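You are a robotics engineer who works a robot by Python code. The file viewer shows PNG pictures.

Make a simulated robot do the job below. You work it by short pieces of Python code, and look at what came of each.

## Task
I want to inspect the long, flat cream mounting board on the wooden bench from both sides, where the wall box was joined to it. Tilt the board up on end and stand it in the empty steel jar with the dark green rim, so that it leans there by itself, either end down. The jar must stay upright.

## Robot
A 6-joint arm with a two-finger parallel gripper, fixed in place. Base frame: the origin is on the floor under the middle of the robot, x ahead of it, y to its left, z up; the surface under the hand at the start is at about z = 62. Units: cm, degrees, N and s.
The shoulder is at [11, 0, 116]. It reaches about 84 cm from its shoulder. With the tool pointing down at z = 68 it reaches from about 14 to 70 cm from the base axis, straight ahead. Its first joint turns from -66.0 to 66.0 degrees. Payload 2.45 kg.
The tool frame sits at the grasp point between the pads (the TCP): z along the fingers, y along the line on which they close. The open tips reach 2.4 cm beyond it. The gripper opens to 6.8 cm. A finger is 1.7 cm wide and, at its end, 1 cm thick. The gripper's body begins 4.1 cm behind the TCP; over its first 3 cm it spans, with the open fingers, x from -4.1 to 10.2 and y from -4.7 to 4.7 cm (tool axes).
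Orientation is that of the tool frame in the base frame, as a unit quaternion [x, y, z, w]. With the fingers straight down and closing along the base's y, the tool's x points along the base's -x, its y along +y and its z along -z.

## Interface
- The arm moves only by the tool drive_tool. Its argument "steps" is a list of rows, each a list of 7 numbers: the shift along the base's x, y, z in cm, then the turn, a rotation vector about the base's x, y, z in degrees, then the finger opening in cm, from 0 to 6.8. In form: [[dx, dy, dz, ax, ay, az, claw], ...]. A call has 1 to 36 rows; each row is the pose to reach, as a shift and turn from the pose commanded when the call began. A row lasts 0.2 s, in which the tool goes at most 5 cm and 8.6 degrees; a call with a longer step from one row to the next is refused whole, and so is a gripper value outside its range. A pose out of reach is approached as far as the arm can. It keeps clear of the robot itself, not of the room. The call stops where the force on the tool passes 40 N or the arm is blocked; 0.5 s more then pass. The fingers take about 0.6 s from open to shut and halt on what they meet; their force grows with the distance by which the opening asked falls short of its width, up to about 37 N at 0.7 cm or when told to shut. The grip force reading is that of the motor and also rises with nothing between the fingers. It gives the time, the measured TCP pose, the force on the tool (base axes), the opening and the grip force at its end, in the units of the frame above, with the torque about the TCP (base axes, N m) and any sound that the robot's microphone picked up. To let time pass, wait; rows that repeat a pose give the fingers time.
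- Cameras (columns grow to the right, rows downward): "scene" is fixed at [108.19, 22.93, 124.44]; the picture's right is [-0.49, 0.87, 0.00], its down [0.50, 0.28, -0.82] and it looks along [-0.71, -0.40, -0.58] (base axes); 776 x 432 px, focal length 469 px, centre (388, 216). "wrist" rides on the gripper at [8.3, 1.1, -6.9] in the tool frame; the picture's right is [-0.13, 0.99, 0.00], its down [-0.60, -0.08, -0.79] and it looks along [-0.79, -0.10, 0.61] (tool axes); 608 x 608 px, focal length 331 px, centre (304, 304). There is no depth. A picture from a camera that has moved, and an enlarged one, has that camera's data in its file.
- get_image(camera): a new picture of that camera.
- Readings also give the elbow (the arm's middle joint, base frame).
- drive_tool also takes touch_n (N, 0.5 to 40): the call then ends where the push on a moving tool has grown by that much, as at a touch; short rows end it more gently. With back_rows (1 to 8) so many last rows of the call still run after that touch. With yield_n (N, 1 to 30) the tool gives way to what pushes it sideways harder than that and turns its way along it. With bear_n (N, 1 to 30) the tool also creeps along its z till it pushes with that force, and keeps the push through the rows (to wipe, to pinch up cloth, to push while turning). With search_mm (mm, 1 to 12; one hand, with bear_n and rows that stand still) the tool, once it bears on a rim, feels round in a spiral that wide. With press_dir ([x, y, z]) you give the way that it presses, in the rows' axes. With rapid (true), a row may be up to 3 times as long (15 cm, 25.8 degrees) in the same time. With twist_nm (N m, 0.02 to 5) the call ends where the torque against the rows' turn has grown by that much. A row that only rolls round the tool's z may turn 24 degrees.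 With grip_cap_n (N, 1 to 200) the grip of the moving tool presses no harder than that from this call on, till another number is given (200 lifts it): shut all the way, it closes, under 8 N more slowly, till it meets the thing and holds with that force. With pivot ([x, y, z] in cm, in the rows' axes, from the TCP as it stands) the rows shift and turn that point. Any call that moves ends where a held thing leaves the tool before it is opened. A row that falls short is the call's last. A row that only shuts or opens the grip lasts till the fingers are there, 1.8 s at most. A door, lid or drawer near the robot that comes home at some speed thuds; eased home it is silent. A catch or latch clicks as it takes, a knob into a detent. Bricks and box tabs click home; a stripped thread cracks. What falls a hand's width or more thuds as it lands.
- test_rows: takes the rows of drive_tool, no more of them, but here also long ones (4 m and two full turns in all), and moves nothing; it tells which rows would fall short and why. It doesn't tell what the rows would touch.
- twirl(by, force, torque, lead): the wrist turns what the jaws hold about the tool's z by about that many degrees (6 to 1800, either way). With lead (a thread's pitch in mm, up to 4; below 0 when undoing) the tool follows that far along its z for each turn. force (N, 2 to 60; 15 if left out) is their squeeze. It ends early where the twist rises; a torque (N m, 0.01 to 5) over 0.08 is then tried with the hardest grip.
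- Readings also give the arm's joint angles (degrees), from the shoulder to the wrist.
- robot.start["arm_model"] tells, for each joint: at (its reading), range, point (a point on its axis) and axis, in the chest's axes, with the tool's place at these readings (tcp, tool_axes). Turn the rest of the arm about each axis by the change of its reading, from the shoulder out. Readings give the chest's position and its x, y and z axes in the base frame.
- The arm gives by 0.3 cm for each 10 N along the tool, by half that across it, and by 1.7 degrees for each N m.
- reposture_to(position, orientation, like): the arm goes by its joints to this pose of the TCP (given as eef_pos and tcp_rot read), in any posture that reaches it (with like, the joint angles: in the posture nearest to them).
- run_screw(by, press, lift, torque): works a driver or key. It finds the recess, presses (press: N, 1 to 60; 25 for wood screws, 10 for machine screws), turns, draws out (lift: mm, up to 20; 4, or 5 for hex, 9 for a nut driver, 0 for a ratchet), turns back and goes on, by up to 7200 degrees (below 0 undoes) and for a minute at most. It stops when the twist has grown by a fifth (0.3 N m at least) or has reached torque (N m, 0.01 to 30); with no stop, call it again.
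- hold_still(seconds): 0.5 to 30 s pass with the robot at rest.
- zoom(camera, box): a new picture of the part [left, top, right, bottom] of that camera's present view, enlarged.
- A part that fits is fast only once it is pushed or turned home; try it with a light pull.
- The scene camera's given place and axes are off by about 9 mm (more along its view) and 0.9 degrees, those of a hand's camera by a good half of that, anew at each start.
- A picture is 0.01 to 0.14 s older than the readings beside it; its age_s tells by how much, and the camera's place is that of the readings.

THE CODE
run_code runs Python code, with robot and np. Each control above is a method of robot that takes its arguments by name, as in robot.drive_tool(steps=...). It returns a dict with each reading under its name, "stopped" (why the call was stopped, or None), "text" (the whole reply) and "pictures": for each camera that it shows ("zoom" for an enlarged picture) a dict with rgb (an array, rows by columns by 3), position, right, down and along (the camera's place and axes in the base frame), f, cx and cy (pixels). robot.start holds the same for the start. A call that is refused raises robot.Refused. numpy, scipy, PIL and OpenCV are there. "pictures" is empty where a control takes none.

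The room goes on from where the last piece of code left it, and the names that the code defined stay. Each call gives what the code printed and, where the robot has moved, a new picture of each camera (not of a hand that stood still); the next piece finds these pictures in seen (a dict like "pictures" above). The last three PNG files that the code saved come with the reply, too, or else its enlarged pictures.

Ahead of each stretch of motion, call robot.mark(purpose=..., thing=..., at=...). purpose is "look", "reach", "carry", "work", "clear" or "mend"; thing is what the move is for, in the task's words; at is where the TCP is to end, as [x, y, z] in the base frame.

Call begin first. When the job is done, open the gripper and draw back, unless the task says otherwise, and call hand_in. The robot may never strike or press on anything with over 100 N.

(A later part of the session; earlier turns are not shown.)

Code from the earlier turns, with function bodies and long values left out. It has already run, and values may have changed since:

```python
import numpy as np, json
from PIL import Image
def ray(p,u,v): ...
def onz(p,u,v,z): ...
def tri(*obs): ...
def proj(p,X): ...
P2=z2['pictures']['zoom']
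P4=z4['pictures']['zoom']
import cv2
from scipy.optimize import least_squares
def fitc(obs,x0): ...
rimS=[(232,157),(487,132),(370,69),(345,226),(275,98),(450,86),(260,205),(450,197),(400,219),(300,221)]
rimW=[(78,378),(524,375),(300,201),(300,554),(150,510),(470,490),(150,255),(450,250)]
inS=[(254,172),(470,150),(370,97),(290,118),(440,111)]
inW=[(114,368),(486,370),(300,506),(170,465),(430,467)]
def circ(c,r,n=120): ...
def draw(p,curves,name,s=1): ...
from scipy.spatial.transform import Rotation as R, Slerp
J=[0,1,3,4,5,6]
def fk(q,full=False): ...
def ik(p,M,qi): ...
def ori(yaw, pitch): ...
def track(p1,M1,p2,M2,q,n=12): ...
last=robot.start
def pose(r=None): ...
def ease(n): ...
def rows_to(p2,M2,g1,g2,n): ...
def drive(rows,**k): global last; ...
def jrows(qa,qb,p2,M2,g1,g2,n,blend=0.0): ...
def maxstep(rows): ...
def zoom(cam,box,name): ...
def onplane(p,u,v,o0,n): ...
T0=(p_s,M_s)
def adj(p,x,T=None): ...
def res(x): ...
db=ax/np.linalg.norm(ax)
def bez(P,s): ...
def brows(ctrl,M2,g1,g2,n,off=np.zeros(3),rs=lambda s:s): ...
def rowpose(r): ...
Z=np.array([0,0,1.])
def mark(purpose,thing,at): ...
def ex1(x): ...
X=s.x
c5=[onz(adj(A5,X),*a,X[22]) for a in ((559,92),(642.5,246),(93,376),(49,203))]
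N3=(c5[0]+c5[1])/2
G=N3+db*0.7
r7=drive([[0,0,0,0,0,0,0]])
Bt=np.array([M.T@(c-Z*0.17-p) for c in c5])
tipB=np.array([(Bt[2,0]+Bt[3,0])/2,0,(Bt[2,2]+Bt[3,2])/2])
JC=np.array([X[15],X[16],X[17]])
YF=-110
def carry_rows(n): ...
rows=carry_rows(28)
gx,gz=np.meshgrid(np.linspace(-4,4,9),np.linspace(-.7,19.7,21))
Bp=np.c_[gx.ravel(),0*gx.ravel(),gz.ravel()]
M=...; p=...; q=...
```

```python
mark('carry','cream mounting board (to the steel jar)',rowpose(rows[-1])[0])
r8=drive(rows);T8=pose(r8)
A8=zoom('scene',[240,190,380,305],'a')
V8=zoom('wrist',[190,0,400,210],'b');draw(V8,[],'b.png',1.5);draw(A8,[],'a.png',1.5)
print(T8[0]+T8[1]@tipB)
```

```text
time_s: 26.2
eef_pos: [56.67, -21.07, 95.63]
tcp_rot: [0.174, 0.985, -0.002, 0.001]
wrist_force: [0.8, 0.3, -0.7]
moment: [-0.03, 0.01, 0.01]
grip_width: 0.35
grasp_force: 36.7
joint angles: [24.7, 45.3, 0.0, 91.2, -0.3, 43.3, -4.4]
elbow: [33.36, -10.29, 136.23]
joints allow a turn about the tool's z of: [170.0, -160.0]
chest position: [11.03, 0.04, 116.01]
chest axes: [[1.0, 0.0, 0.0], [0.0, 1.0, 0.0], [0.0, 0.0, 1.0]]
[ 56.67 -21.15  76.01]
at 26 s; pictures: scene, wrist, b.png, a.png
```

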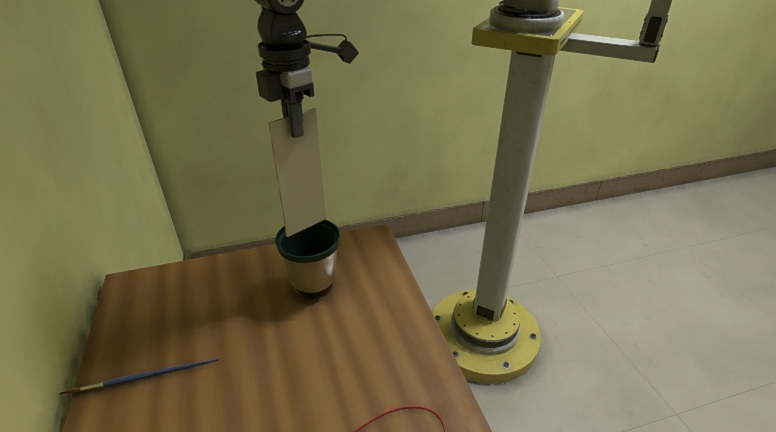

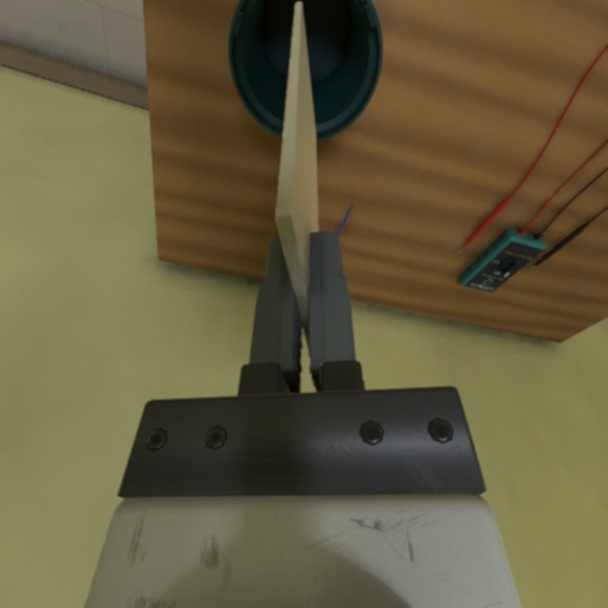

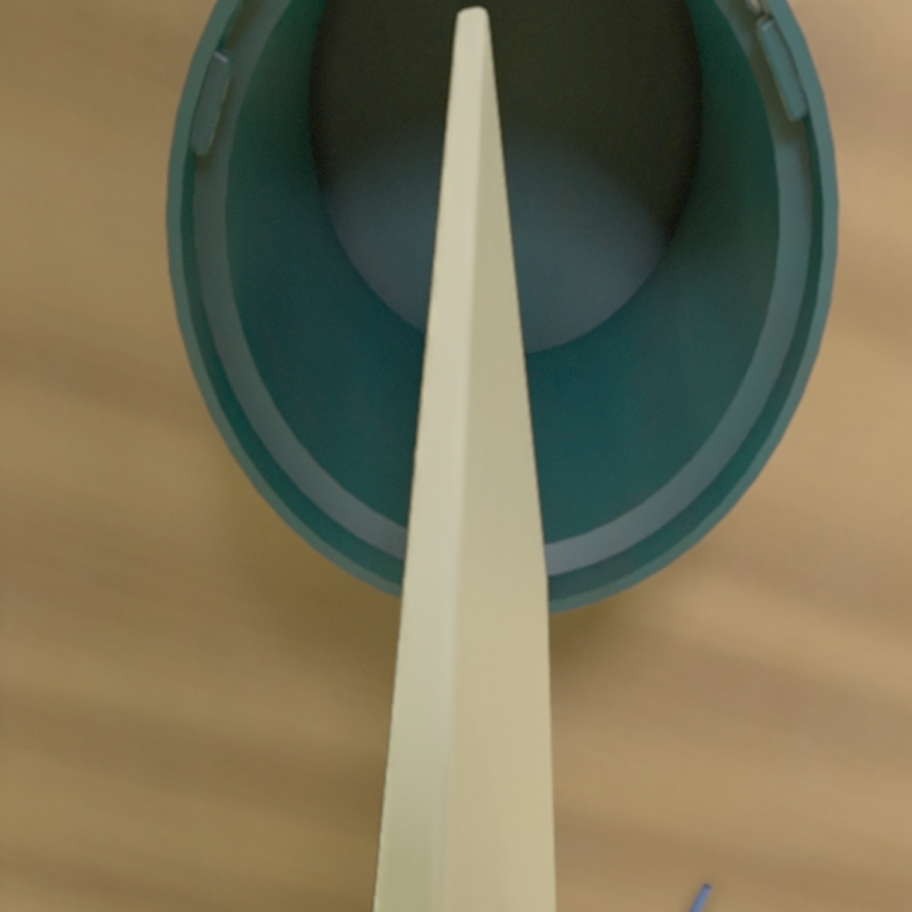

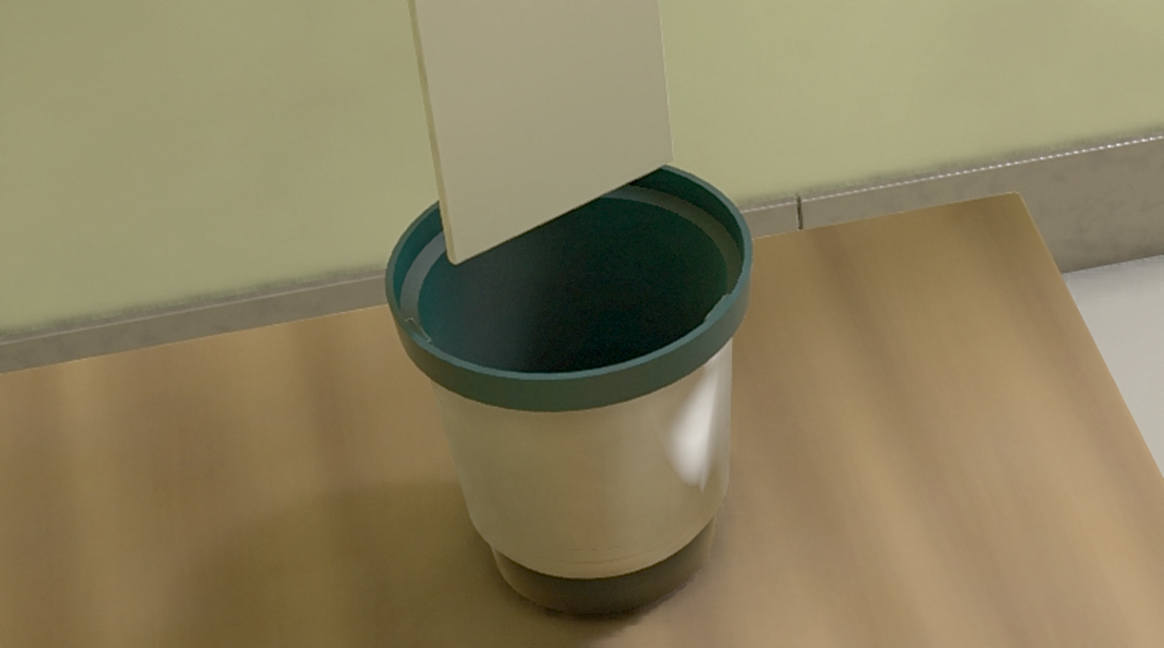

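```python
p,M=T8
for t in ([4,.18,19.62],[-3.96,.18,19.62],[4,0,19.62]):
    print(t,proj(adj(A8,X),p+M@t)*1.5,proj(adj(V8,X,T8),p+M@t)*1.5)
k=lambda L:[(a/1.5,b/1.5) for a,b in L]
rimV=k([(217,0),(166,215),(186,345),(250,481),(330,560),(400,597),(552,613),(640,585),(750,480),(822,335),(838,210),(788,0)])
rimA=k([(385,283),(752,250),(437,203),(680,168),(560,379),(460,365),(680,340)])
rims=[(P2,None,rimS[:3]+rimS[4:6]),(P4,T0,rimW),(V8,T8,rimV),(A8,None,rimA)]
def ex2(x):
    r=[]
    for pic,T,t,uv in ((A8,None,[4,.18,19.62],(673,161)),(A8,None,[-3.96,.18,19.62],(457,265)),(V8,T8,[4,0,19.62],(472,5))):
        c=adj(pic,x,T);P=T8[0]+T8[1]@t;r+=list((proj(c,P)-np.array(uv)/1.5)/c['f']*((P-c['position'])@c['along'])/0.05)
    return r
extra=[ex1,ex2]
s=least_squares(res,X);X2=s.x;print(X2,np.abs(s.fun).max(),s.fun[-6:])
inV=k([(226,200),(250,350),(320,470),(405,528),(546,546),(650,501),(740,390),(779,210),(268,30)])
print('inner',fitc([(adj(P2,X2),inS),(adj(P4,X2,T0),inW),(adj(V8,X2,T8),inV)],[55,-20,73,5]))
flV=k([(309,100),(326,210),(370,288),(423,332),(527,352),(600,326),(668,247),(703,110),(325,0)])
flW=k([(263,373),(320,425),(380,454),(450,464),(520,454),(570,432)])
fl,e=fitc([(adj(P4,X2,T0),flW),(adj(V8,X2,T8),flV)],[55,-20,64,4]);print('floor',fl,e)
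inn,_=fitc([(adj(P2,X2),inS),(adj(P4,X2,T0),inW),(adj(V8,X2,T8),inV)],[55,-20,73,5])
cs=[(circ(X2[15:18],X2[18]),(255,0,0)),(circ(inn[:3],inn[3]),(255,255,0)),(circ(fl[:3],fl[3]),(255,0,255))]
draw(adj(V8,X2,T8),cs,'a.png',1.5);draw(adj(A8,X2),cs,'b.png',1.5);draw(adj(P4,X2,T0),cs,'c.png',1.5)
```

```text
[4, 0.18, 19.62] [672.59 156.4 ] [475.61  -8.95]
[-3.96, 0.18, 19.62] [451.55 259.28] [537.07 574.59]
[4, 0, 19.62] [669.25 153.9 ] [462.74  -6.71]
[ -1.51  -0.46  -0.36  -0.25  -0.29  -0.51   0.29   0.15  -0.26   0.6
   0.38   0.05   0.83   0.09   2.3   56.67 -21.2   73.93   5.61  -0.39
  45.09  61.96  62.35] 2.5216410616408513 [ 0.75 -0.74 -1.86 -1.05 -1.44 -0.74]
inner (array([ 56.65, -21.2 ,  72.91,   4.8 ]), np.float64(0.14917132178324266))
floor [ 56.71 -21.21  64.54   4.16] 0.07254370150293976
at 26 s; pictures: a.png, b.png, c.png
```

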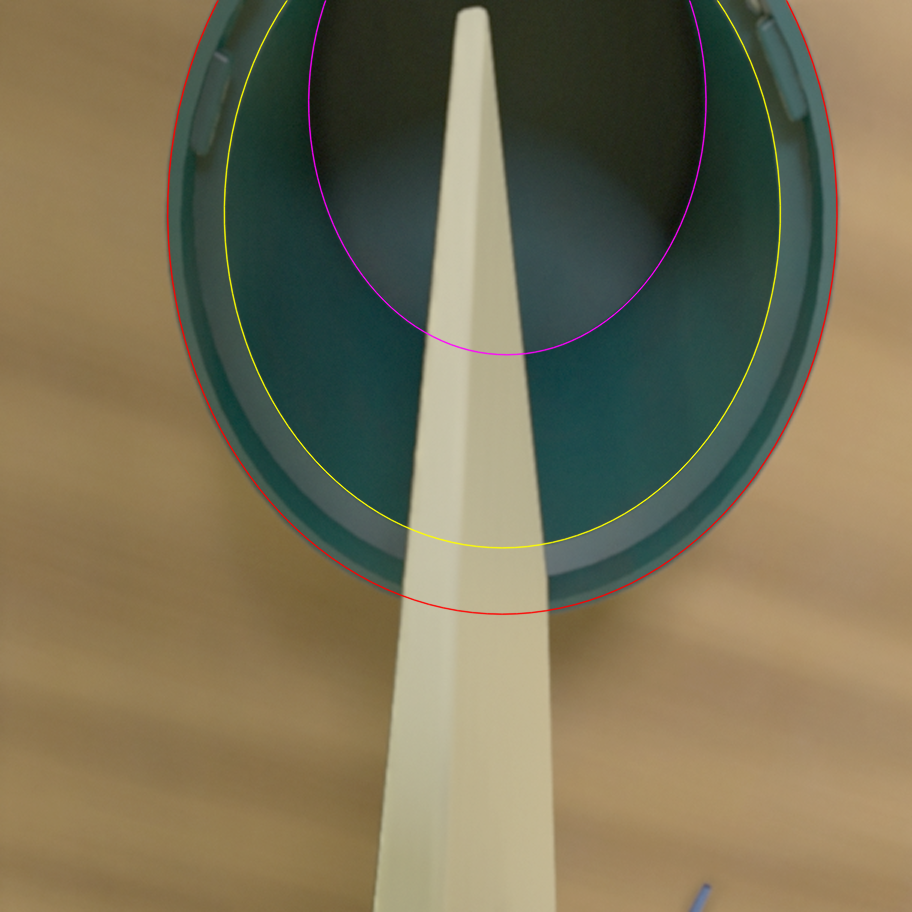

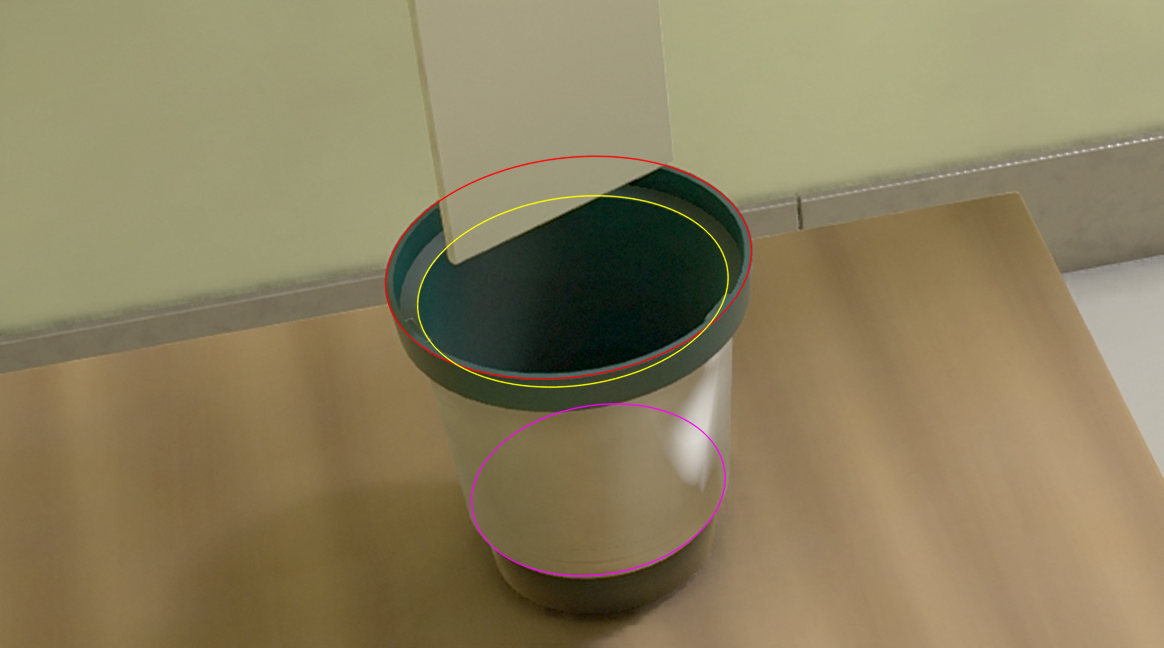

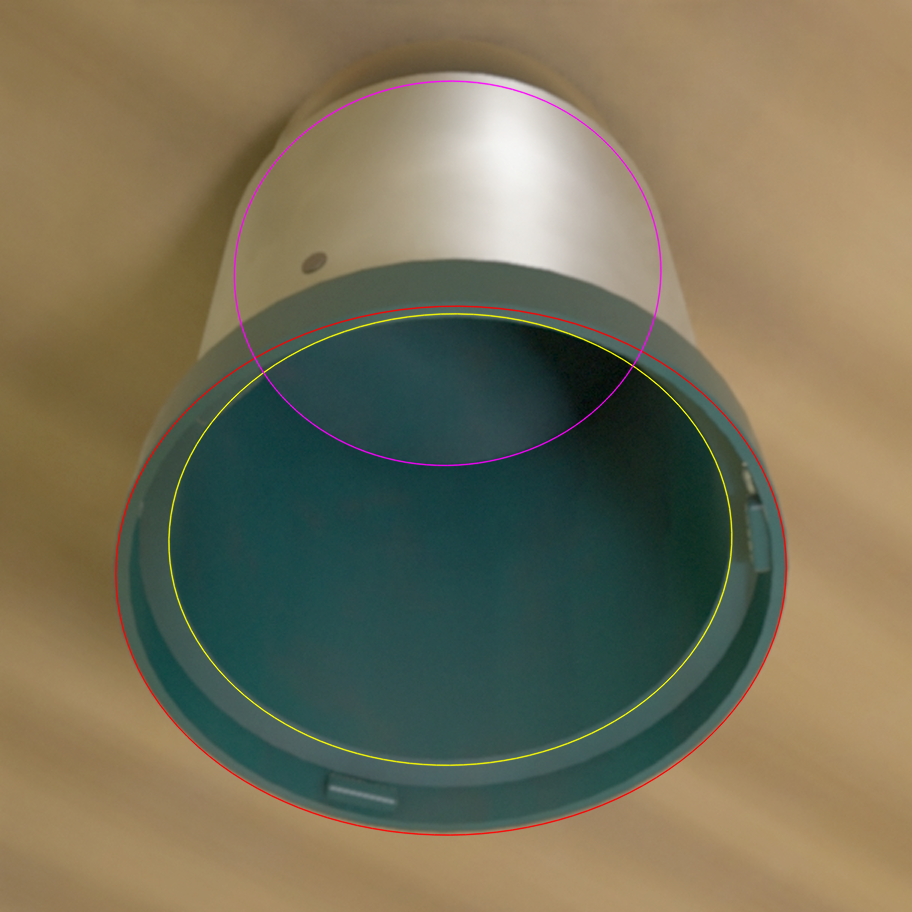

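```python
JC=np.array([56.69,-21.2,73.93])
p,M=pose();t=p+M@tipB
dxy=np.r_[JC[:2]-t[:2],0]
zs=list(np.linspace(0.5,10.5,21))+[10.8,11.05,11.25,11.45,11.65,11.85,12.05]
rows=[[*map(float,dxy*min(1,z/3)-Z*z),0,0,0,0] for z in zs]
mark('carry','cream mounting board (into the steel jar)',p+dxy-Z*11.47)
r9=drive(rows,touch_n=2.5);T9=pose(r9);print(T9[0]+T9[1]@tipB)
A9=zoom('scene',[240,190,380,305],'a');V9=zoom('wrist',[160,0,460,300],'b')
draw(adj(A9,X2),cs,'a.png',1.5);draw(adj(V9,X2,T9),cs,'b.png',1.5)
```

```text
time_s: 30.9
eef_pos: [56.71, -21.12, 86.07]
tcp_rot: [0.174, 0.985, -0.002, 0.001]
wrist_force: [0.1, -0.2, -2.5]
moment: [-0.02, 0.03, -0.01]
grip_width: 0.35
grasp_force: 36.9
joint angles: [24.8, 58.0, 0.0, 87.4, -0.3, 34.3, -4.4]
elbow: [36.62, -12.23, 130.39]
joints allow a turn about the tool's z of: [170.0, -160.0]
chest position: [11.03, 0.04, 116.01]
chest axes: [[1.0, 0.0, 0.0], [0.0, 1.0, 0.0], [0.0, 0.0, 1.0]]
stopped in row 21: the force on the tool changed by as much as was asked; the commanded pose now lies on the row's line, as far along as the tool got
[ 56.71 -21.2   66.45]
at 31 s; pictures: scene, wrist, a.png, b.png
```

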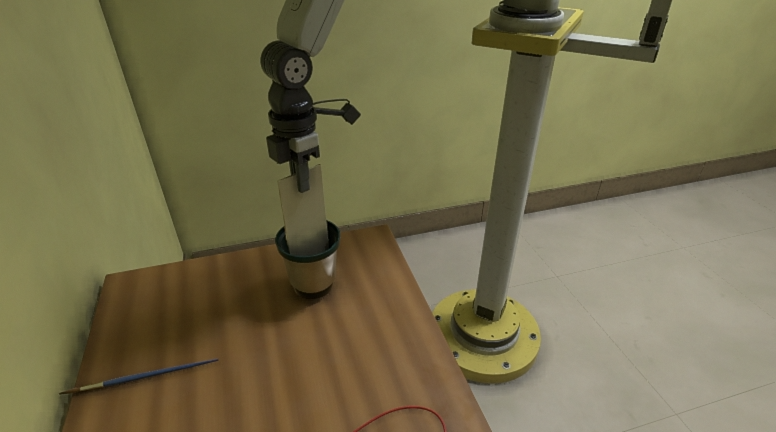

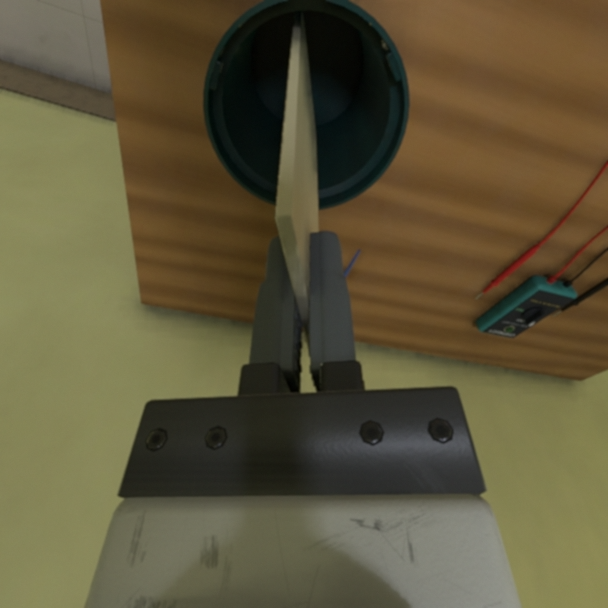

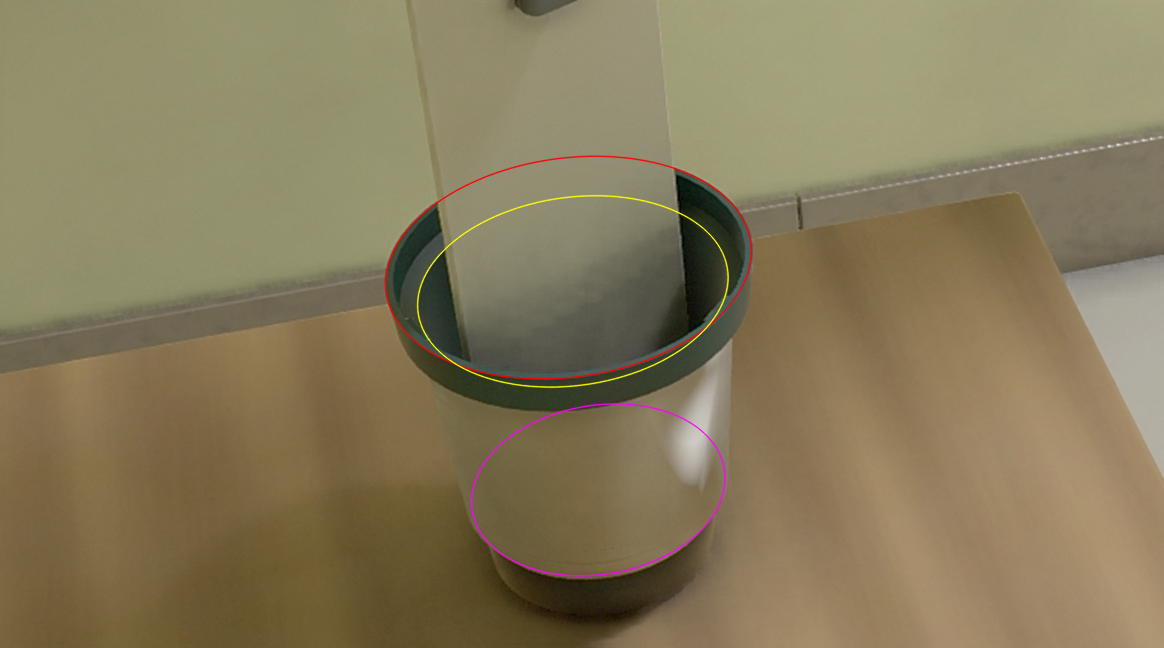

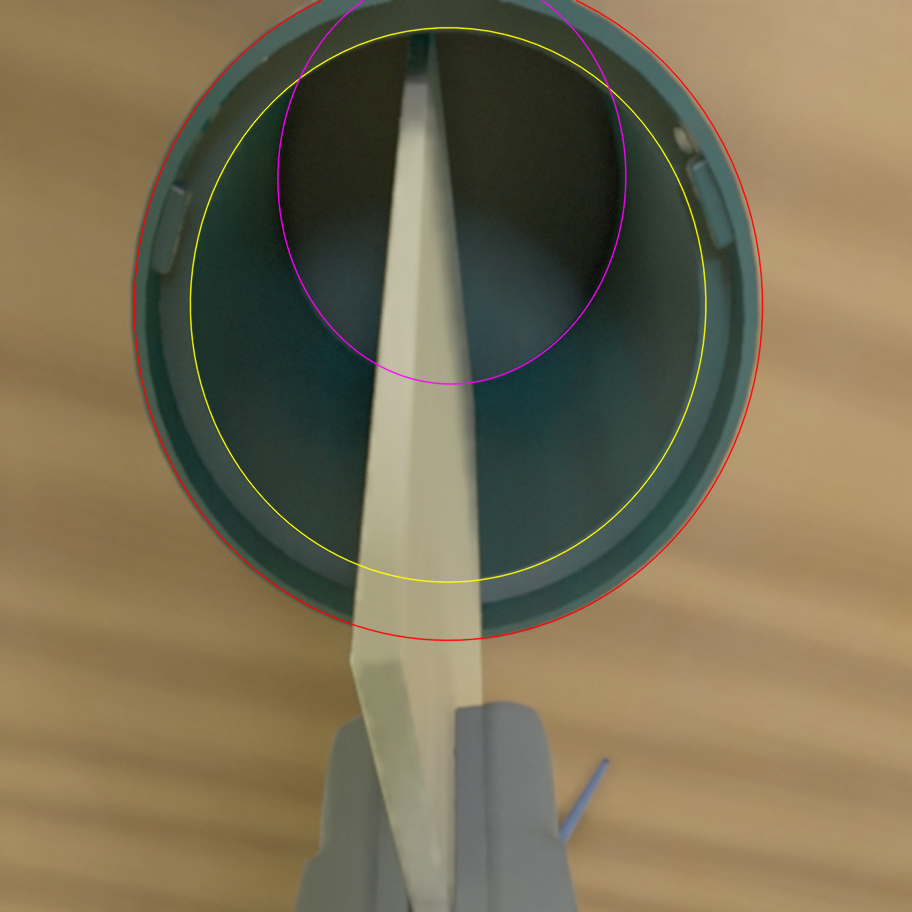

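```python
h=robot.hold_still(seconds=0.6);print(h['text'])
def shift(a,b,box):
    l,t,r,bm=box
    g=lambda p:cv2.GaussianBlur(cv2.cvtColor(p['rgb'],cv2.COLOR_RGB2GRAY).astype(np.float32),(0,0),1.0)[t:bm,l:r]
    Wm=np.eye(2,3,dtype=np.float32)
    try: cc,Wm=cv2.findTransformECC(g(a),g(b),Wm,cv2.MOTION_TRANSLATION)
    except Exception as e: return None
    return Wm[:,2],round(cc,3)
for n,b in (('rim left',(250,150,275,230)),('rim right',(480,125,510,215)),('bench corner',(650,110,710,170))): print(n,shift(A8,A9,b))
print('px/cm',A8['f']/83)
g=lambda p,b:cv2.resize(np.clip((p['rgb'][b[1]:b[3],b[0]:b[2]]/255.)**0.5*255,0,255).astype(np.uint8),None,fx=3,fy=3,interpolation=cv2.INTER_CUBIC)
Image.fromarray(np.hstack([g(A8,(290,280,510,432)),g(A9,(290,280,510,432))])).save('a.png')
V9b=zoom('wrist',[240,0,380,140],'b')
Image.fromarray(cv2.resize(np.clip((cv2.GaussianBlur(V9b['rgb'],(0,0),1.5)/90.)**0.7*255,0,255).astype(np.uint8),None,fx=1.5,fy=1.5)).save('b.png')
```

```text
time_s: 31.5
eef_pos: [56.7, -21.12, 86.09]
tcp_rot: [0.174, 0.985, -0.002, 0.001]
wrist_force: [0.4, -0.1, -2.0]
mean force: [0.33, -0.07, -3.0]
moment: [-0.01, -0.04, -0.01]
grip_width: 0.35
grasp_force: 37.5
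joint angles: [24.8, 58.0, 0.0, 87.4, -0.3, 34.4, -4.4]
elbow: [36.74, -11.82, 130.48]
chest position: [11.04, 0.04, 116.01]
chest axes: [[1.0, 0.0, 0.0], [0.0, 1.0, 0.0], [0.0, 0.0, 1.0]]
rim left (array([ 0.12, -0.55], dtype=float32), 0.998)
rim right (array([0.12, 0.42], dtype=float32), 0.989)
bench corner (array([0.05, 0.02], dtype=float32), 0.997)
px/cm 21.22409638554217
at 32 s; pictures: scene, wrist, a.png, b.png
```

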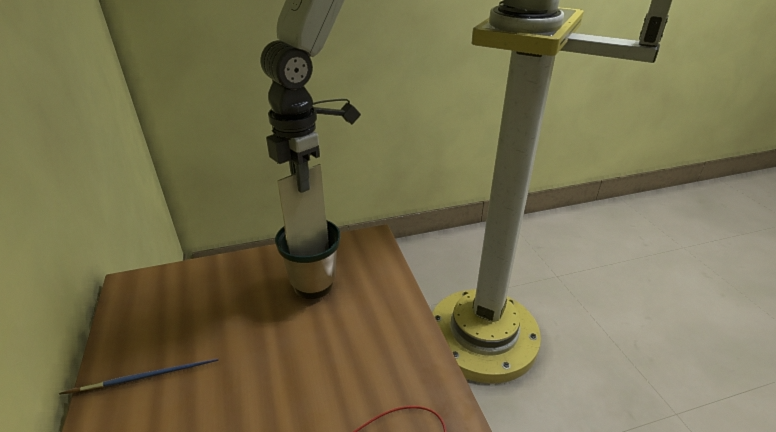

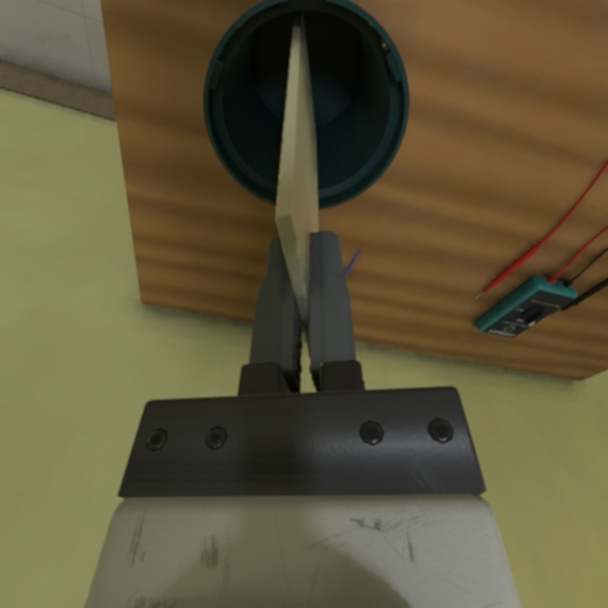

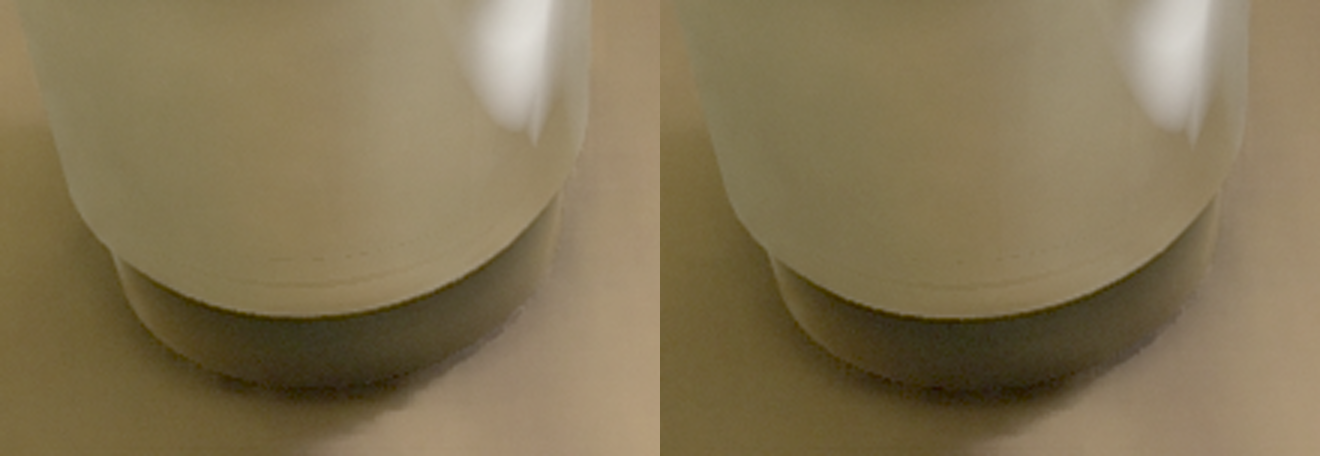

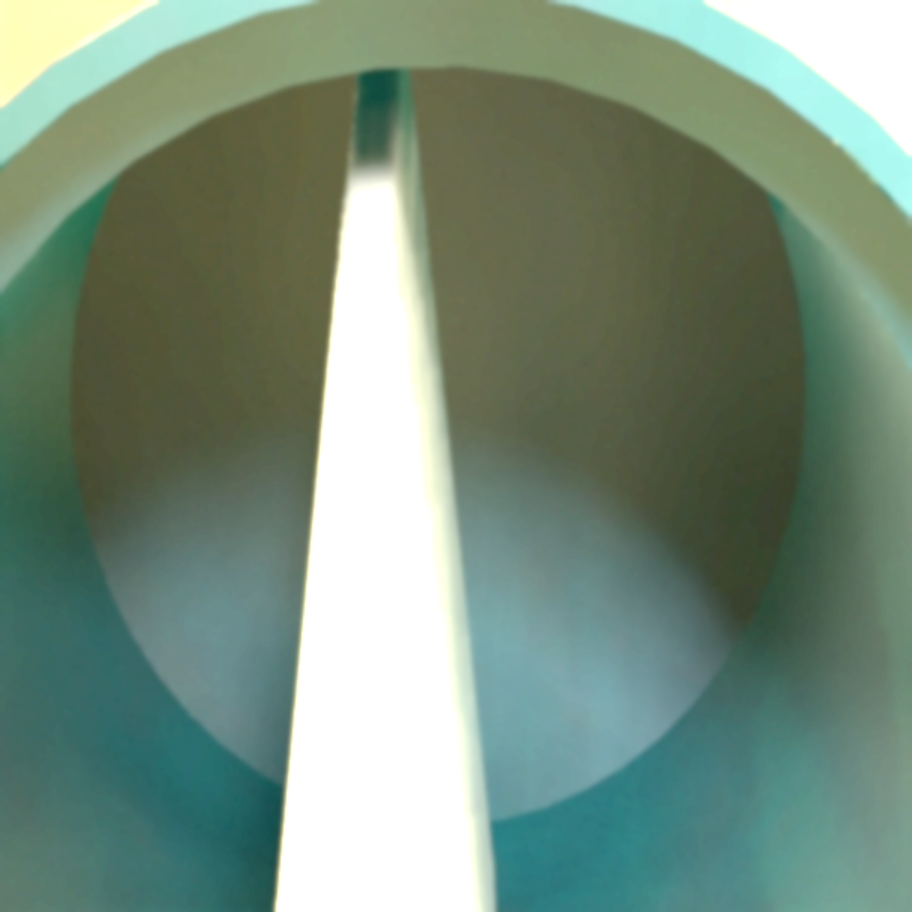

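```python
fl9=k([(116,182),(85,270),(71,400),(82,510),(125,630),(200,728),(282,785),(494,820),(580,795),(670,732),(750,625),(795,500),(806,380),(795,265),(772,198)])
for XX in (X,X2):
    print(fitc([(adj(P4,XX,T0),flW),(adj(V8,XX,T8),flV),(adj(V9b,XX,T9),fl9)],[55,-20,64,4]))
    for z in (64,64.5,65,65.5,66,66.4):
        Pz=np.array([onz(adj(V9b,XX,T9),*uv,z)[:2] for uv in fl9])
        s_=least_squares(lambda x:np.linalg.norm(Pz-x[:2],axis=1)-x[2],[56,-21,4]);
        Pw=np.array([onz(adj(P4,XX,T0),*uv,z)[:2] for uv in flW])
        print(z,s_.x,round(np.abs(s_.fun).max(),3),'oblique view r',np.linalg.norm(Pw-JC[:2],axis=1))
V9c=zoom('wrist',[195,0,420,225],'b');draw(V9c,[],'b.png',2)
```

```text
(array([ 56.86, -21.28,  64.37,   4.13]), np.float64(0.17329777420592007))
64 [ 56.98 -21.41   4.19] 0.039 oblique view r [4.31 4.36 4.46 4.53 4.6  4.61]
64.5 [ 56.85 -21.33   4.11] 0.039 oblique view r [4.1  4.05 4.11 4.16 4.25 4.3 ]
65 [ 56.71 -21.26   4.04] 0.038 oblique view r [3.92 3.76 3.76 3.79 3.9  3.99]
65.5 [ 56.58 -21.19   3.97] 0.037 oblique view r [3.75 3.48 3.41 3.42 3.56 3.7 ]
66 [ 56.44 -21.11   3.9 ] 0.037 oblique view r [3.61 3.22 3.07 3.05 3.22 3.42]
66.4 [ 56.33 -21.05   3.84] 0.036 oblique view r [3.52 3.02 2.8  2.76 2.95 3.21]
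(array([ 56.72, -21.29,  64.58,   4.13]), np.float64(0.12672281806445884))
64 [ 56.89 -21.43   4.21] 0.041 oblique view r [4.41 4.43 4.51 4.55 4.58 4.58]
64.5 [ 56.76 -21.35   4.14] 0.04 oblique view r [4.2  4.13 4.16 4.18 4.23 4.26]
65 [ 56.62 -21.28   4.07] 0.039 oblique view r [4.01 3.84 3.81 3.81 3.88 3.96]
65.5 [ 56.49 -21.2    4.  ] 0.039 oblique view r [3.85 3.56 3.46 3.44 3.54 3.66]
66 [ 56.35 -21.13   3.92] 0.038 oblique view r [3.71 3.3  3.12 3.07 3.2  3.38]
66.4 [ 56.25 -21.07   3.86] 0.037 oblique view r [3.61 3.1  2.85 2.77 2.93 3.16]
at 32 s; pictures: b.png
```

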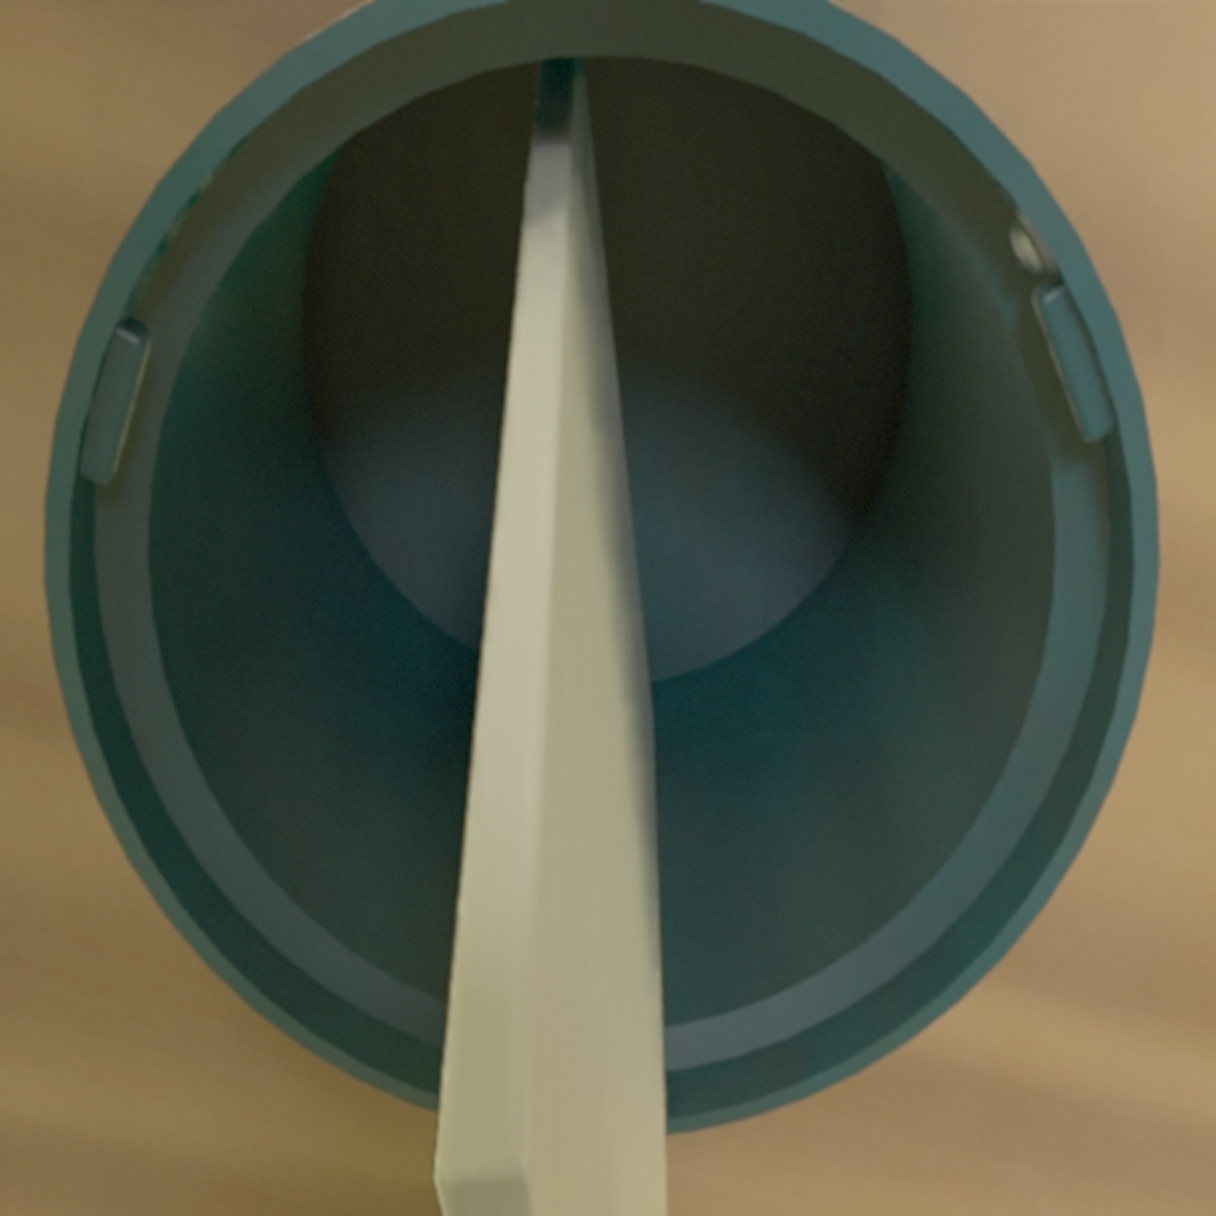

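```python
for n,b in (('left lug',(264,206,292,234)),('right lug',(466,192,494,220)),('front rim',(340,242,420,280)),('waist',(350,372,440,395)),('foot',(360,398,450,420)),('left sil',(252,170,264,200)),('right sil',(494,150,508,190))): print(n,shift(A8,A9,b))
g=lambda p,b:cv2.resize(np.clip((p['rgb'][b[1]:b[3],b[0]:b[2]]/160.)**0.6*255,0,255).astype(np.uint8),None,fx=10,fy=10,interpolation=cv2.INTER_CUBIC)
Image.fromarray(np.vstack([np.hstack([g(A,(255,195,305,245)) for A in (A8,A9)]),np.hstack([g(A,(455,180,505,230)) for A in (A8,A9)])])).save('a.png')
for V,T,L in ((V8,T8,k([(224,53),(200,156),(764,18),(798,121)])),(V9c,T9,[(a/2,b/2) for a,b in ((133,321),(97,485),(1050,286),(1098,441))])):
    P=np.array([onz(adj(V,X2,T),*uv,73.7) for uv in L]);print(P[:,:2].ravel(),np.degrees(np.arctan2(*(P[2]+P[3]-P[0]-P[1])[[1,0]])))
```

```text
left lug (array([-0.03, -0.79], dtype=float32), 0.988)
right lug (array([-0.53,  0.9 ], dtype=float32), 0.986)
front rim (array([ 2.6 , -0.26], dtype=float32), 0.766)
waist (array([-0.64,  0.68], dtype=float32), 1.0)
foot (array([-0.14,  0.87], dtype=float32), 0.998)
left sil (array([ 0.08, -0.72], dtype=float32), 0.998)
right sil (array([0.06, 0.8 ], dtype=float32), 0.989)
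[ 52.05 -23.66  52.92 -24.77  55.51 -16.09  56.94 -16.02] 65.38877657536237
[ 51.94 -23.62  52.84 -24.78  55.5  -16.15  56.89 -16.09] 64.79304080298134
at 32 s; pictures: a.png
```

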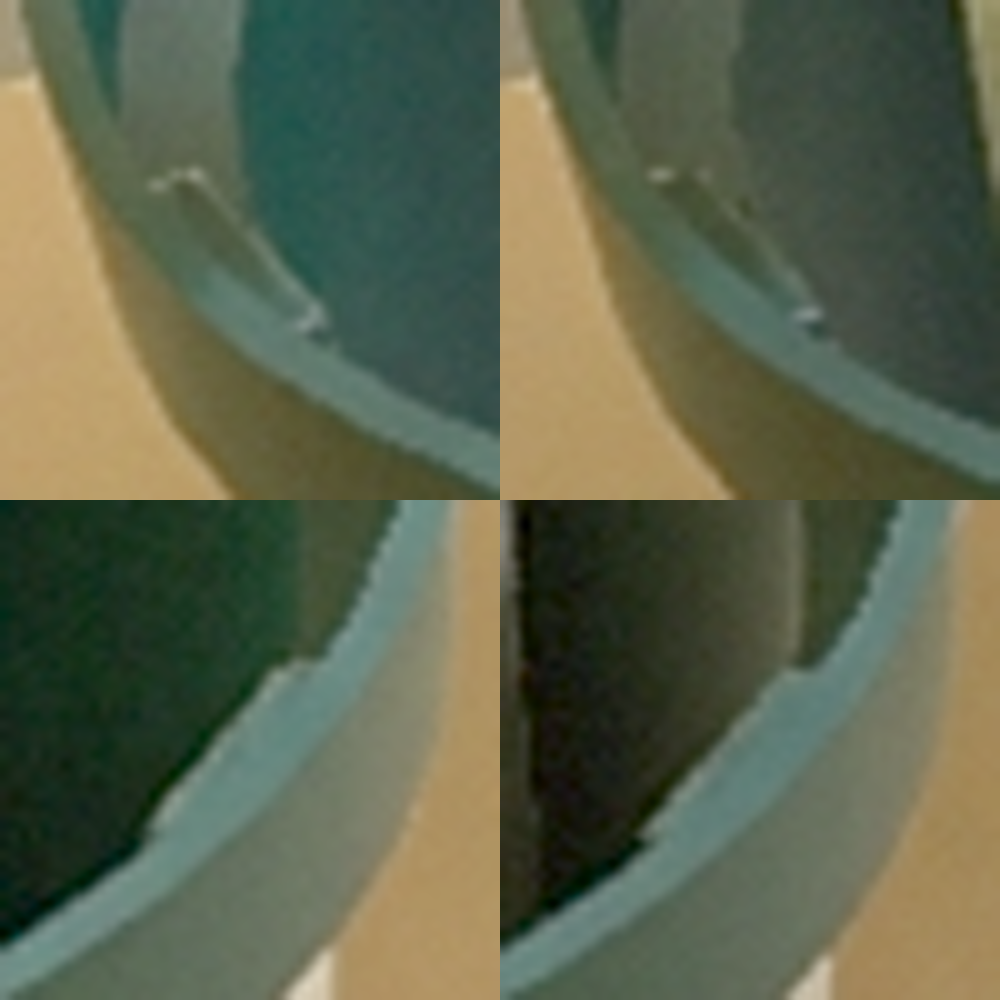

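```python
last=h
p,M=pose()
mark('mend','cream mounting board (free it from the jar wall)',p+Z*0.5)
r10=drive([[0,0,z,0,0,0,0] for z in (0.15,0.35,0.5)])
A10=zoom('scene',[240,190,380,305],'a')
for n,b in (('left lug',(264,206,292,234)),('right lug',(466,192,494,220)),('waist',(350,362,440,398))): print(n,shift(A8,A10,b))
draw(adj(A10,X2),cs,'a.png',1.5)
```

```text
time_s: 32.6
eef_pos: [56.68, -21.05, 86.59]
tcp_rot: [0.174, 0.985, -0.002, 0.001]
wrist_force: [-0.4, -0.2, -1.6]
moment: [0.0, 0.03, -0.01]
grip_width: 0.35
grasp_force: 36.8
joint angles: [24.7, 57.3, 0.0, 87.6, -0.4, 34.9, -4.3]
elbow: [36.52, -11.66, 130.59]
joints allow a turn about the tool's z of: [170.0, -160.0]
chest position: [11.03, 0.04, 116.01]
chest axes: [[1.0, 0.0, 0.0], [0.0, 1.0, 0.0], [0.0, 0.0, 1.0]]
left lug (array([-0.16, -0.03], dtype=float32), 0.984)
right lug (array([-0.64,  1.4 ], dtype=float32), 0.98)
waist (array([-0.02,  0.8 ], dtype=float32), 1.0)
at 33 s; pictures: scene, wrist, a.png
```

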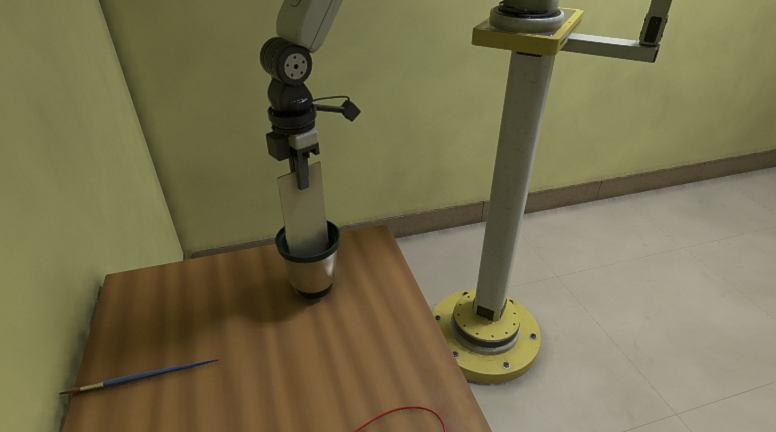

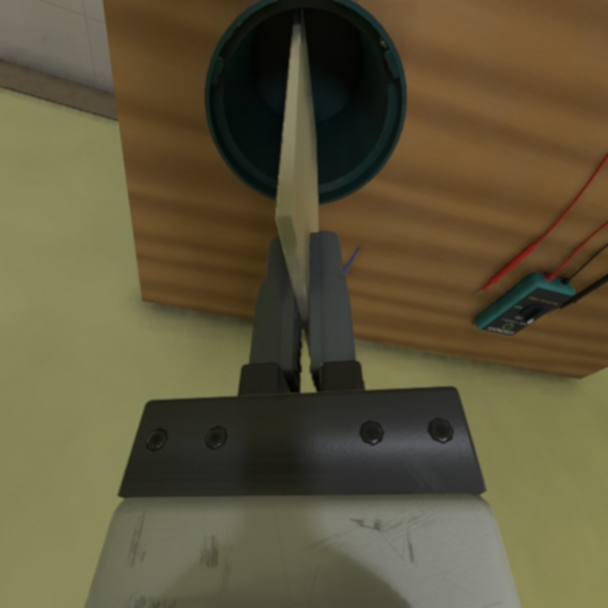

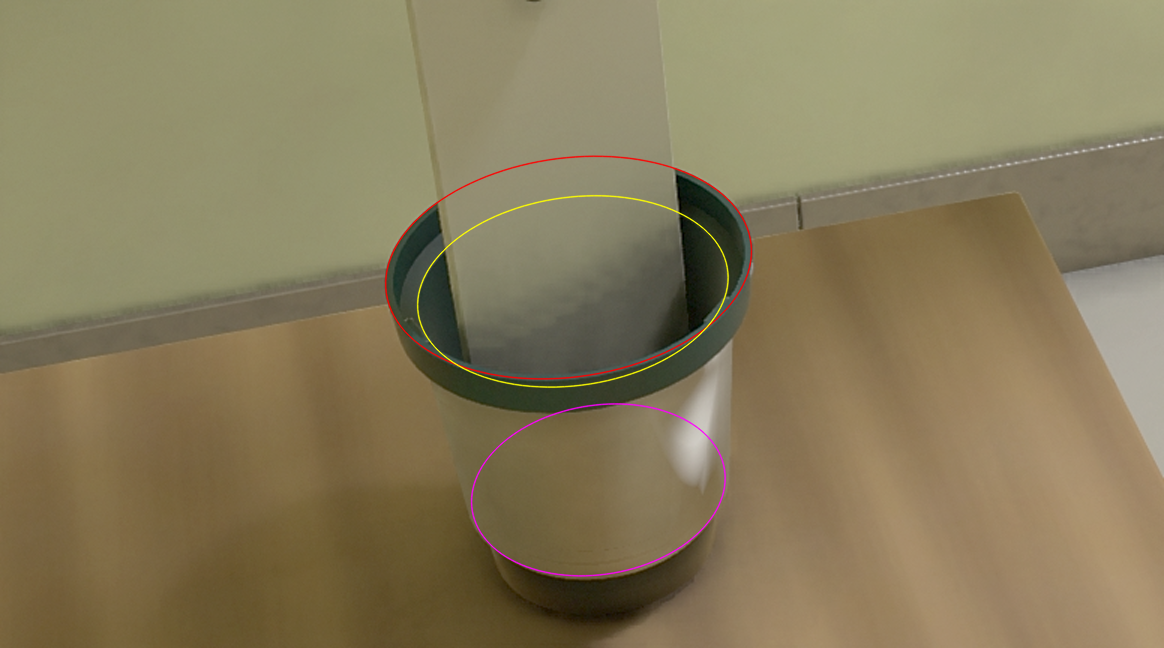

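```python
p,M=pose()
mark('mend','cream mounting board (seat it in the steel jar)',p-Z*2.3)
rows=[[0,0,-0.1*i,0,0,min(10,2.5*i),0] for i in range(1,28)]
r11=drive(rows,touch_n=3);T11=pose(r11);print(T11[0]+T11[1]@tipB)
A11=zoom('scene',[240,190,380,305],'a')
for n,b in (('left lug',(264,206,292,234)),('right lug',(466,192,494,220)),('waist',(350,362,440,398))): print(n,shift(A10,A11,b))
draw(adj(A11,X2),cs,'a.png',1.5)
```

```text
time_s: 33.9
eef_pos: [56.75, -21.16, 86.31]
tcp_rot: [0.126, 0.992, -0.002, 0.0]
wrist_force: [1.0, 0.3, -0.4]
moment: [-0.02, 0.01, 0.07]
grip_width: 0.35
grasp_force: 37.4
joint angles: [24.7, 57.6, 0.0, 87.5, -0.4, 34.8, -9.9]
elbow: [36.62, -11.82, 130.64]
joints allow a turn about the tool's z of: [180.0, -160.0]
chest position: [11.03, 0.04, 116.01]
chest axes: [[1.0, 0.0, 0.0], [0.0, 1.0, 0.0], [0.0, 0.0, 1.0]]
stopped in row 4: the force on the tool changed by as much as was asked; the commanded pose now lies on the row's line, as far along as the tool got
[ 56.72 -21.23  66.69]
left lug (array([0.72, 2.4 ], dtype=float32), 0.986)
right lug (array([ 0.28, -0.82], dtype=float32), 0.971)
waist (array([-0.61,  0.23], dtype=float32), 0.999)
at 34 s; pictures: scene, wrist, a.png
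```

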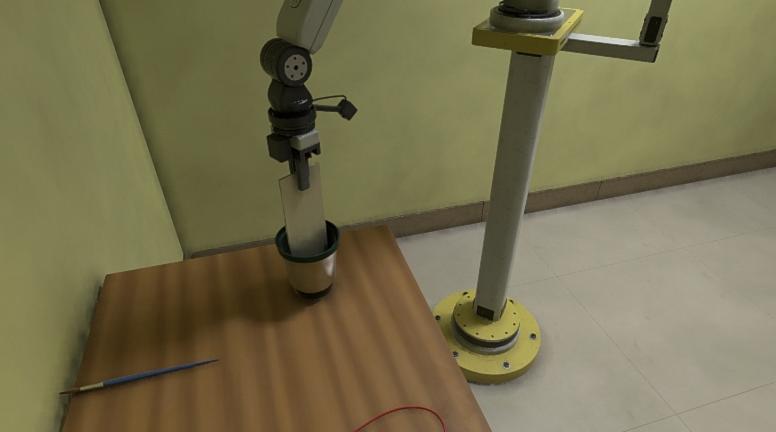

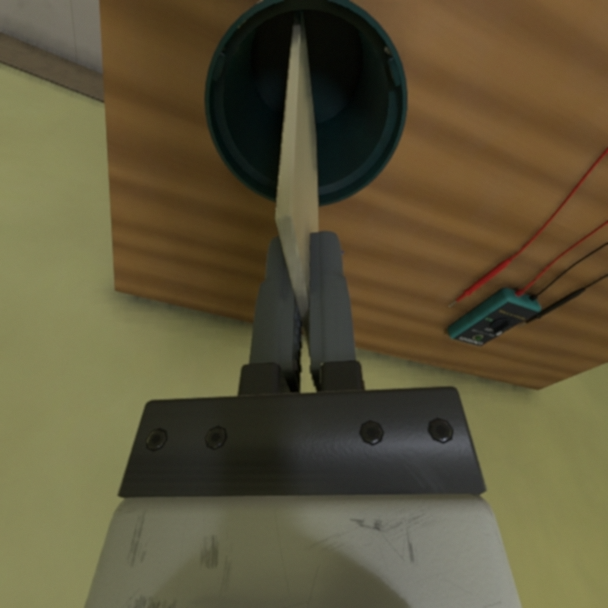

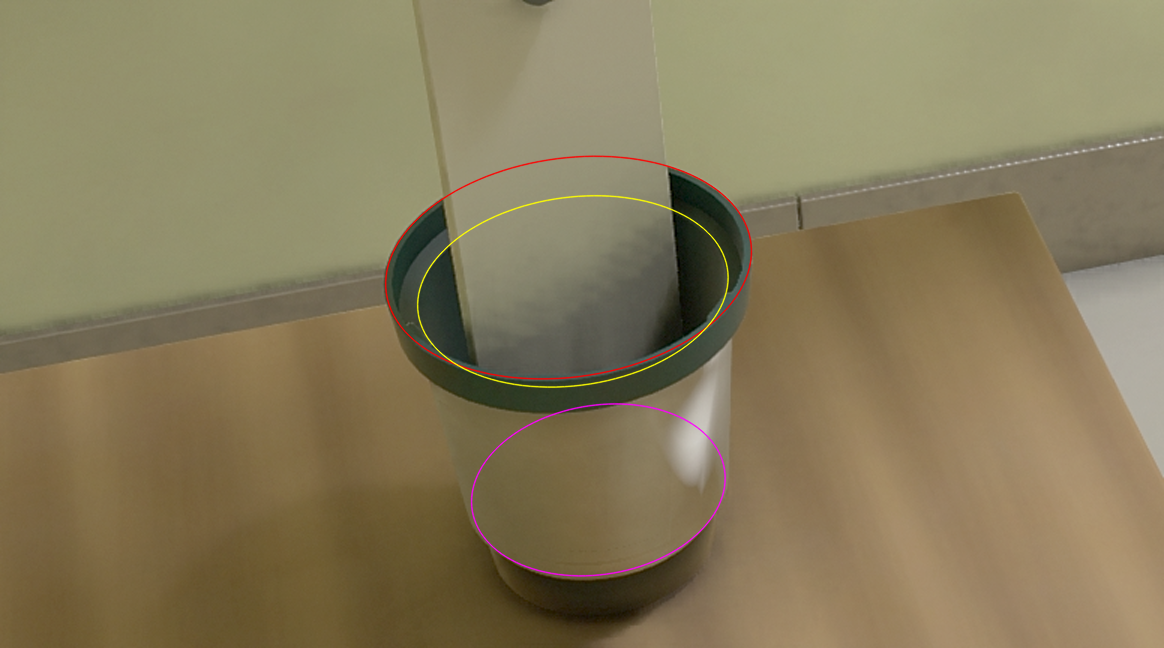

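```python
p,M=pose()
mark('work','cream mounting board (seat it in the steel jar)',p-Z*2.1)
rows=[[0,0,-0.15*i,0,0,0,0] for i in range(1,19)]
r12=drive(rows,touch_n=10);T12=pose(r12);print(T12[0]+T12[1]@tipB)
A12=zoom('scene',[240,150,380,305],'a')
draw(adj(A12,X2),cs,'a.png',1.5)
```

```text
time_s: 35.8
eef_pos: [56.83, -21.17, 86.15]
tcp_rot: [0.129, 0.992, -0.003, 0.0]
wrist_force: [0.9, 0.3, 0.2]
moment: [-0.01, 0.02, -0.02]
grip_width: 0.35
grasp_force: 36.7
joint angles: [24.6, 58.1, 0.0, 87.0, -0.7, 34.9, -9.3]
elbow: [36.84, -11.77, 130.34]
joints allow a turn about the tool's z of: [180.0, -160.0]
chest position: [11.03, 0.04, 116.01]
chest axes: [[1.0, 0.0, 0.0], [0.0, 1.0, 0.0], [0.0, 0.0, 1.0]]
stopped in row 7: the force on the tool changed by as much as was asked; the commanded pose now lies on the row's line, as far along as the tool got
[ 56.79 -21.28  66.53]
at 36 s; pictures: scene, wrist, a.png
```

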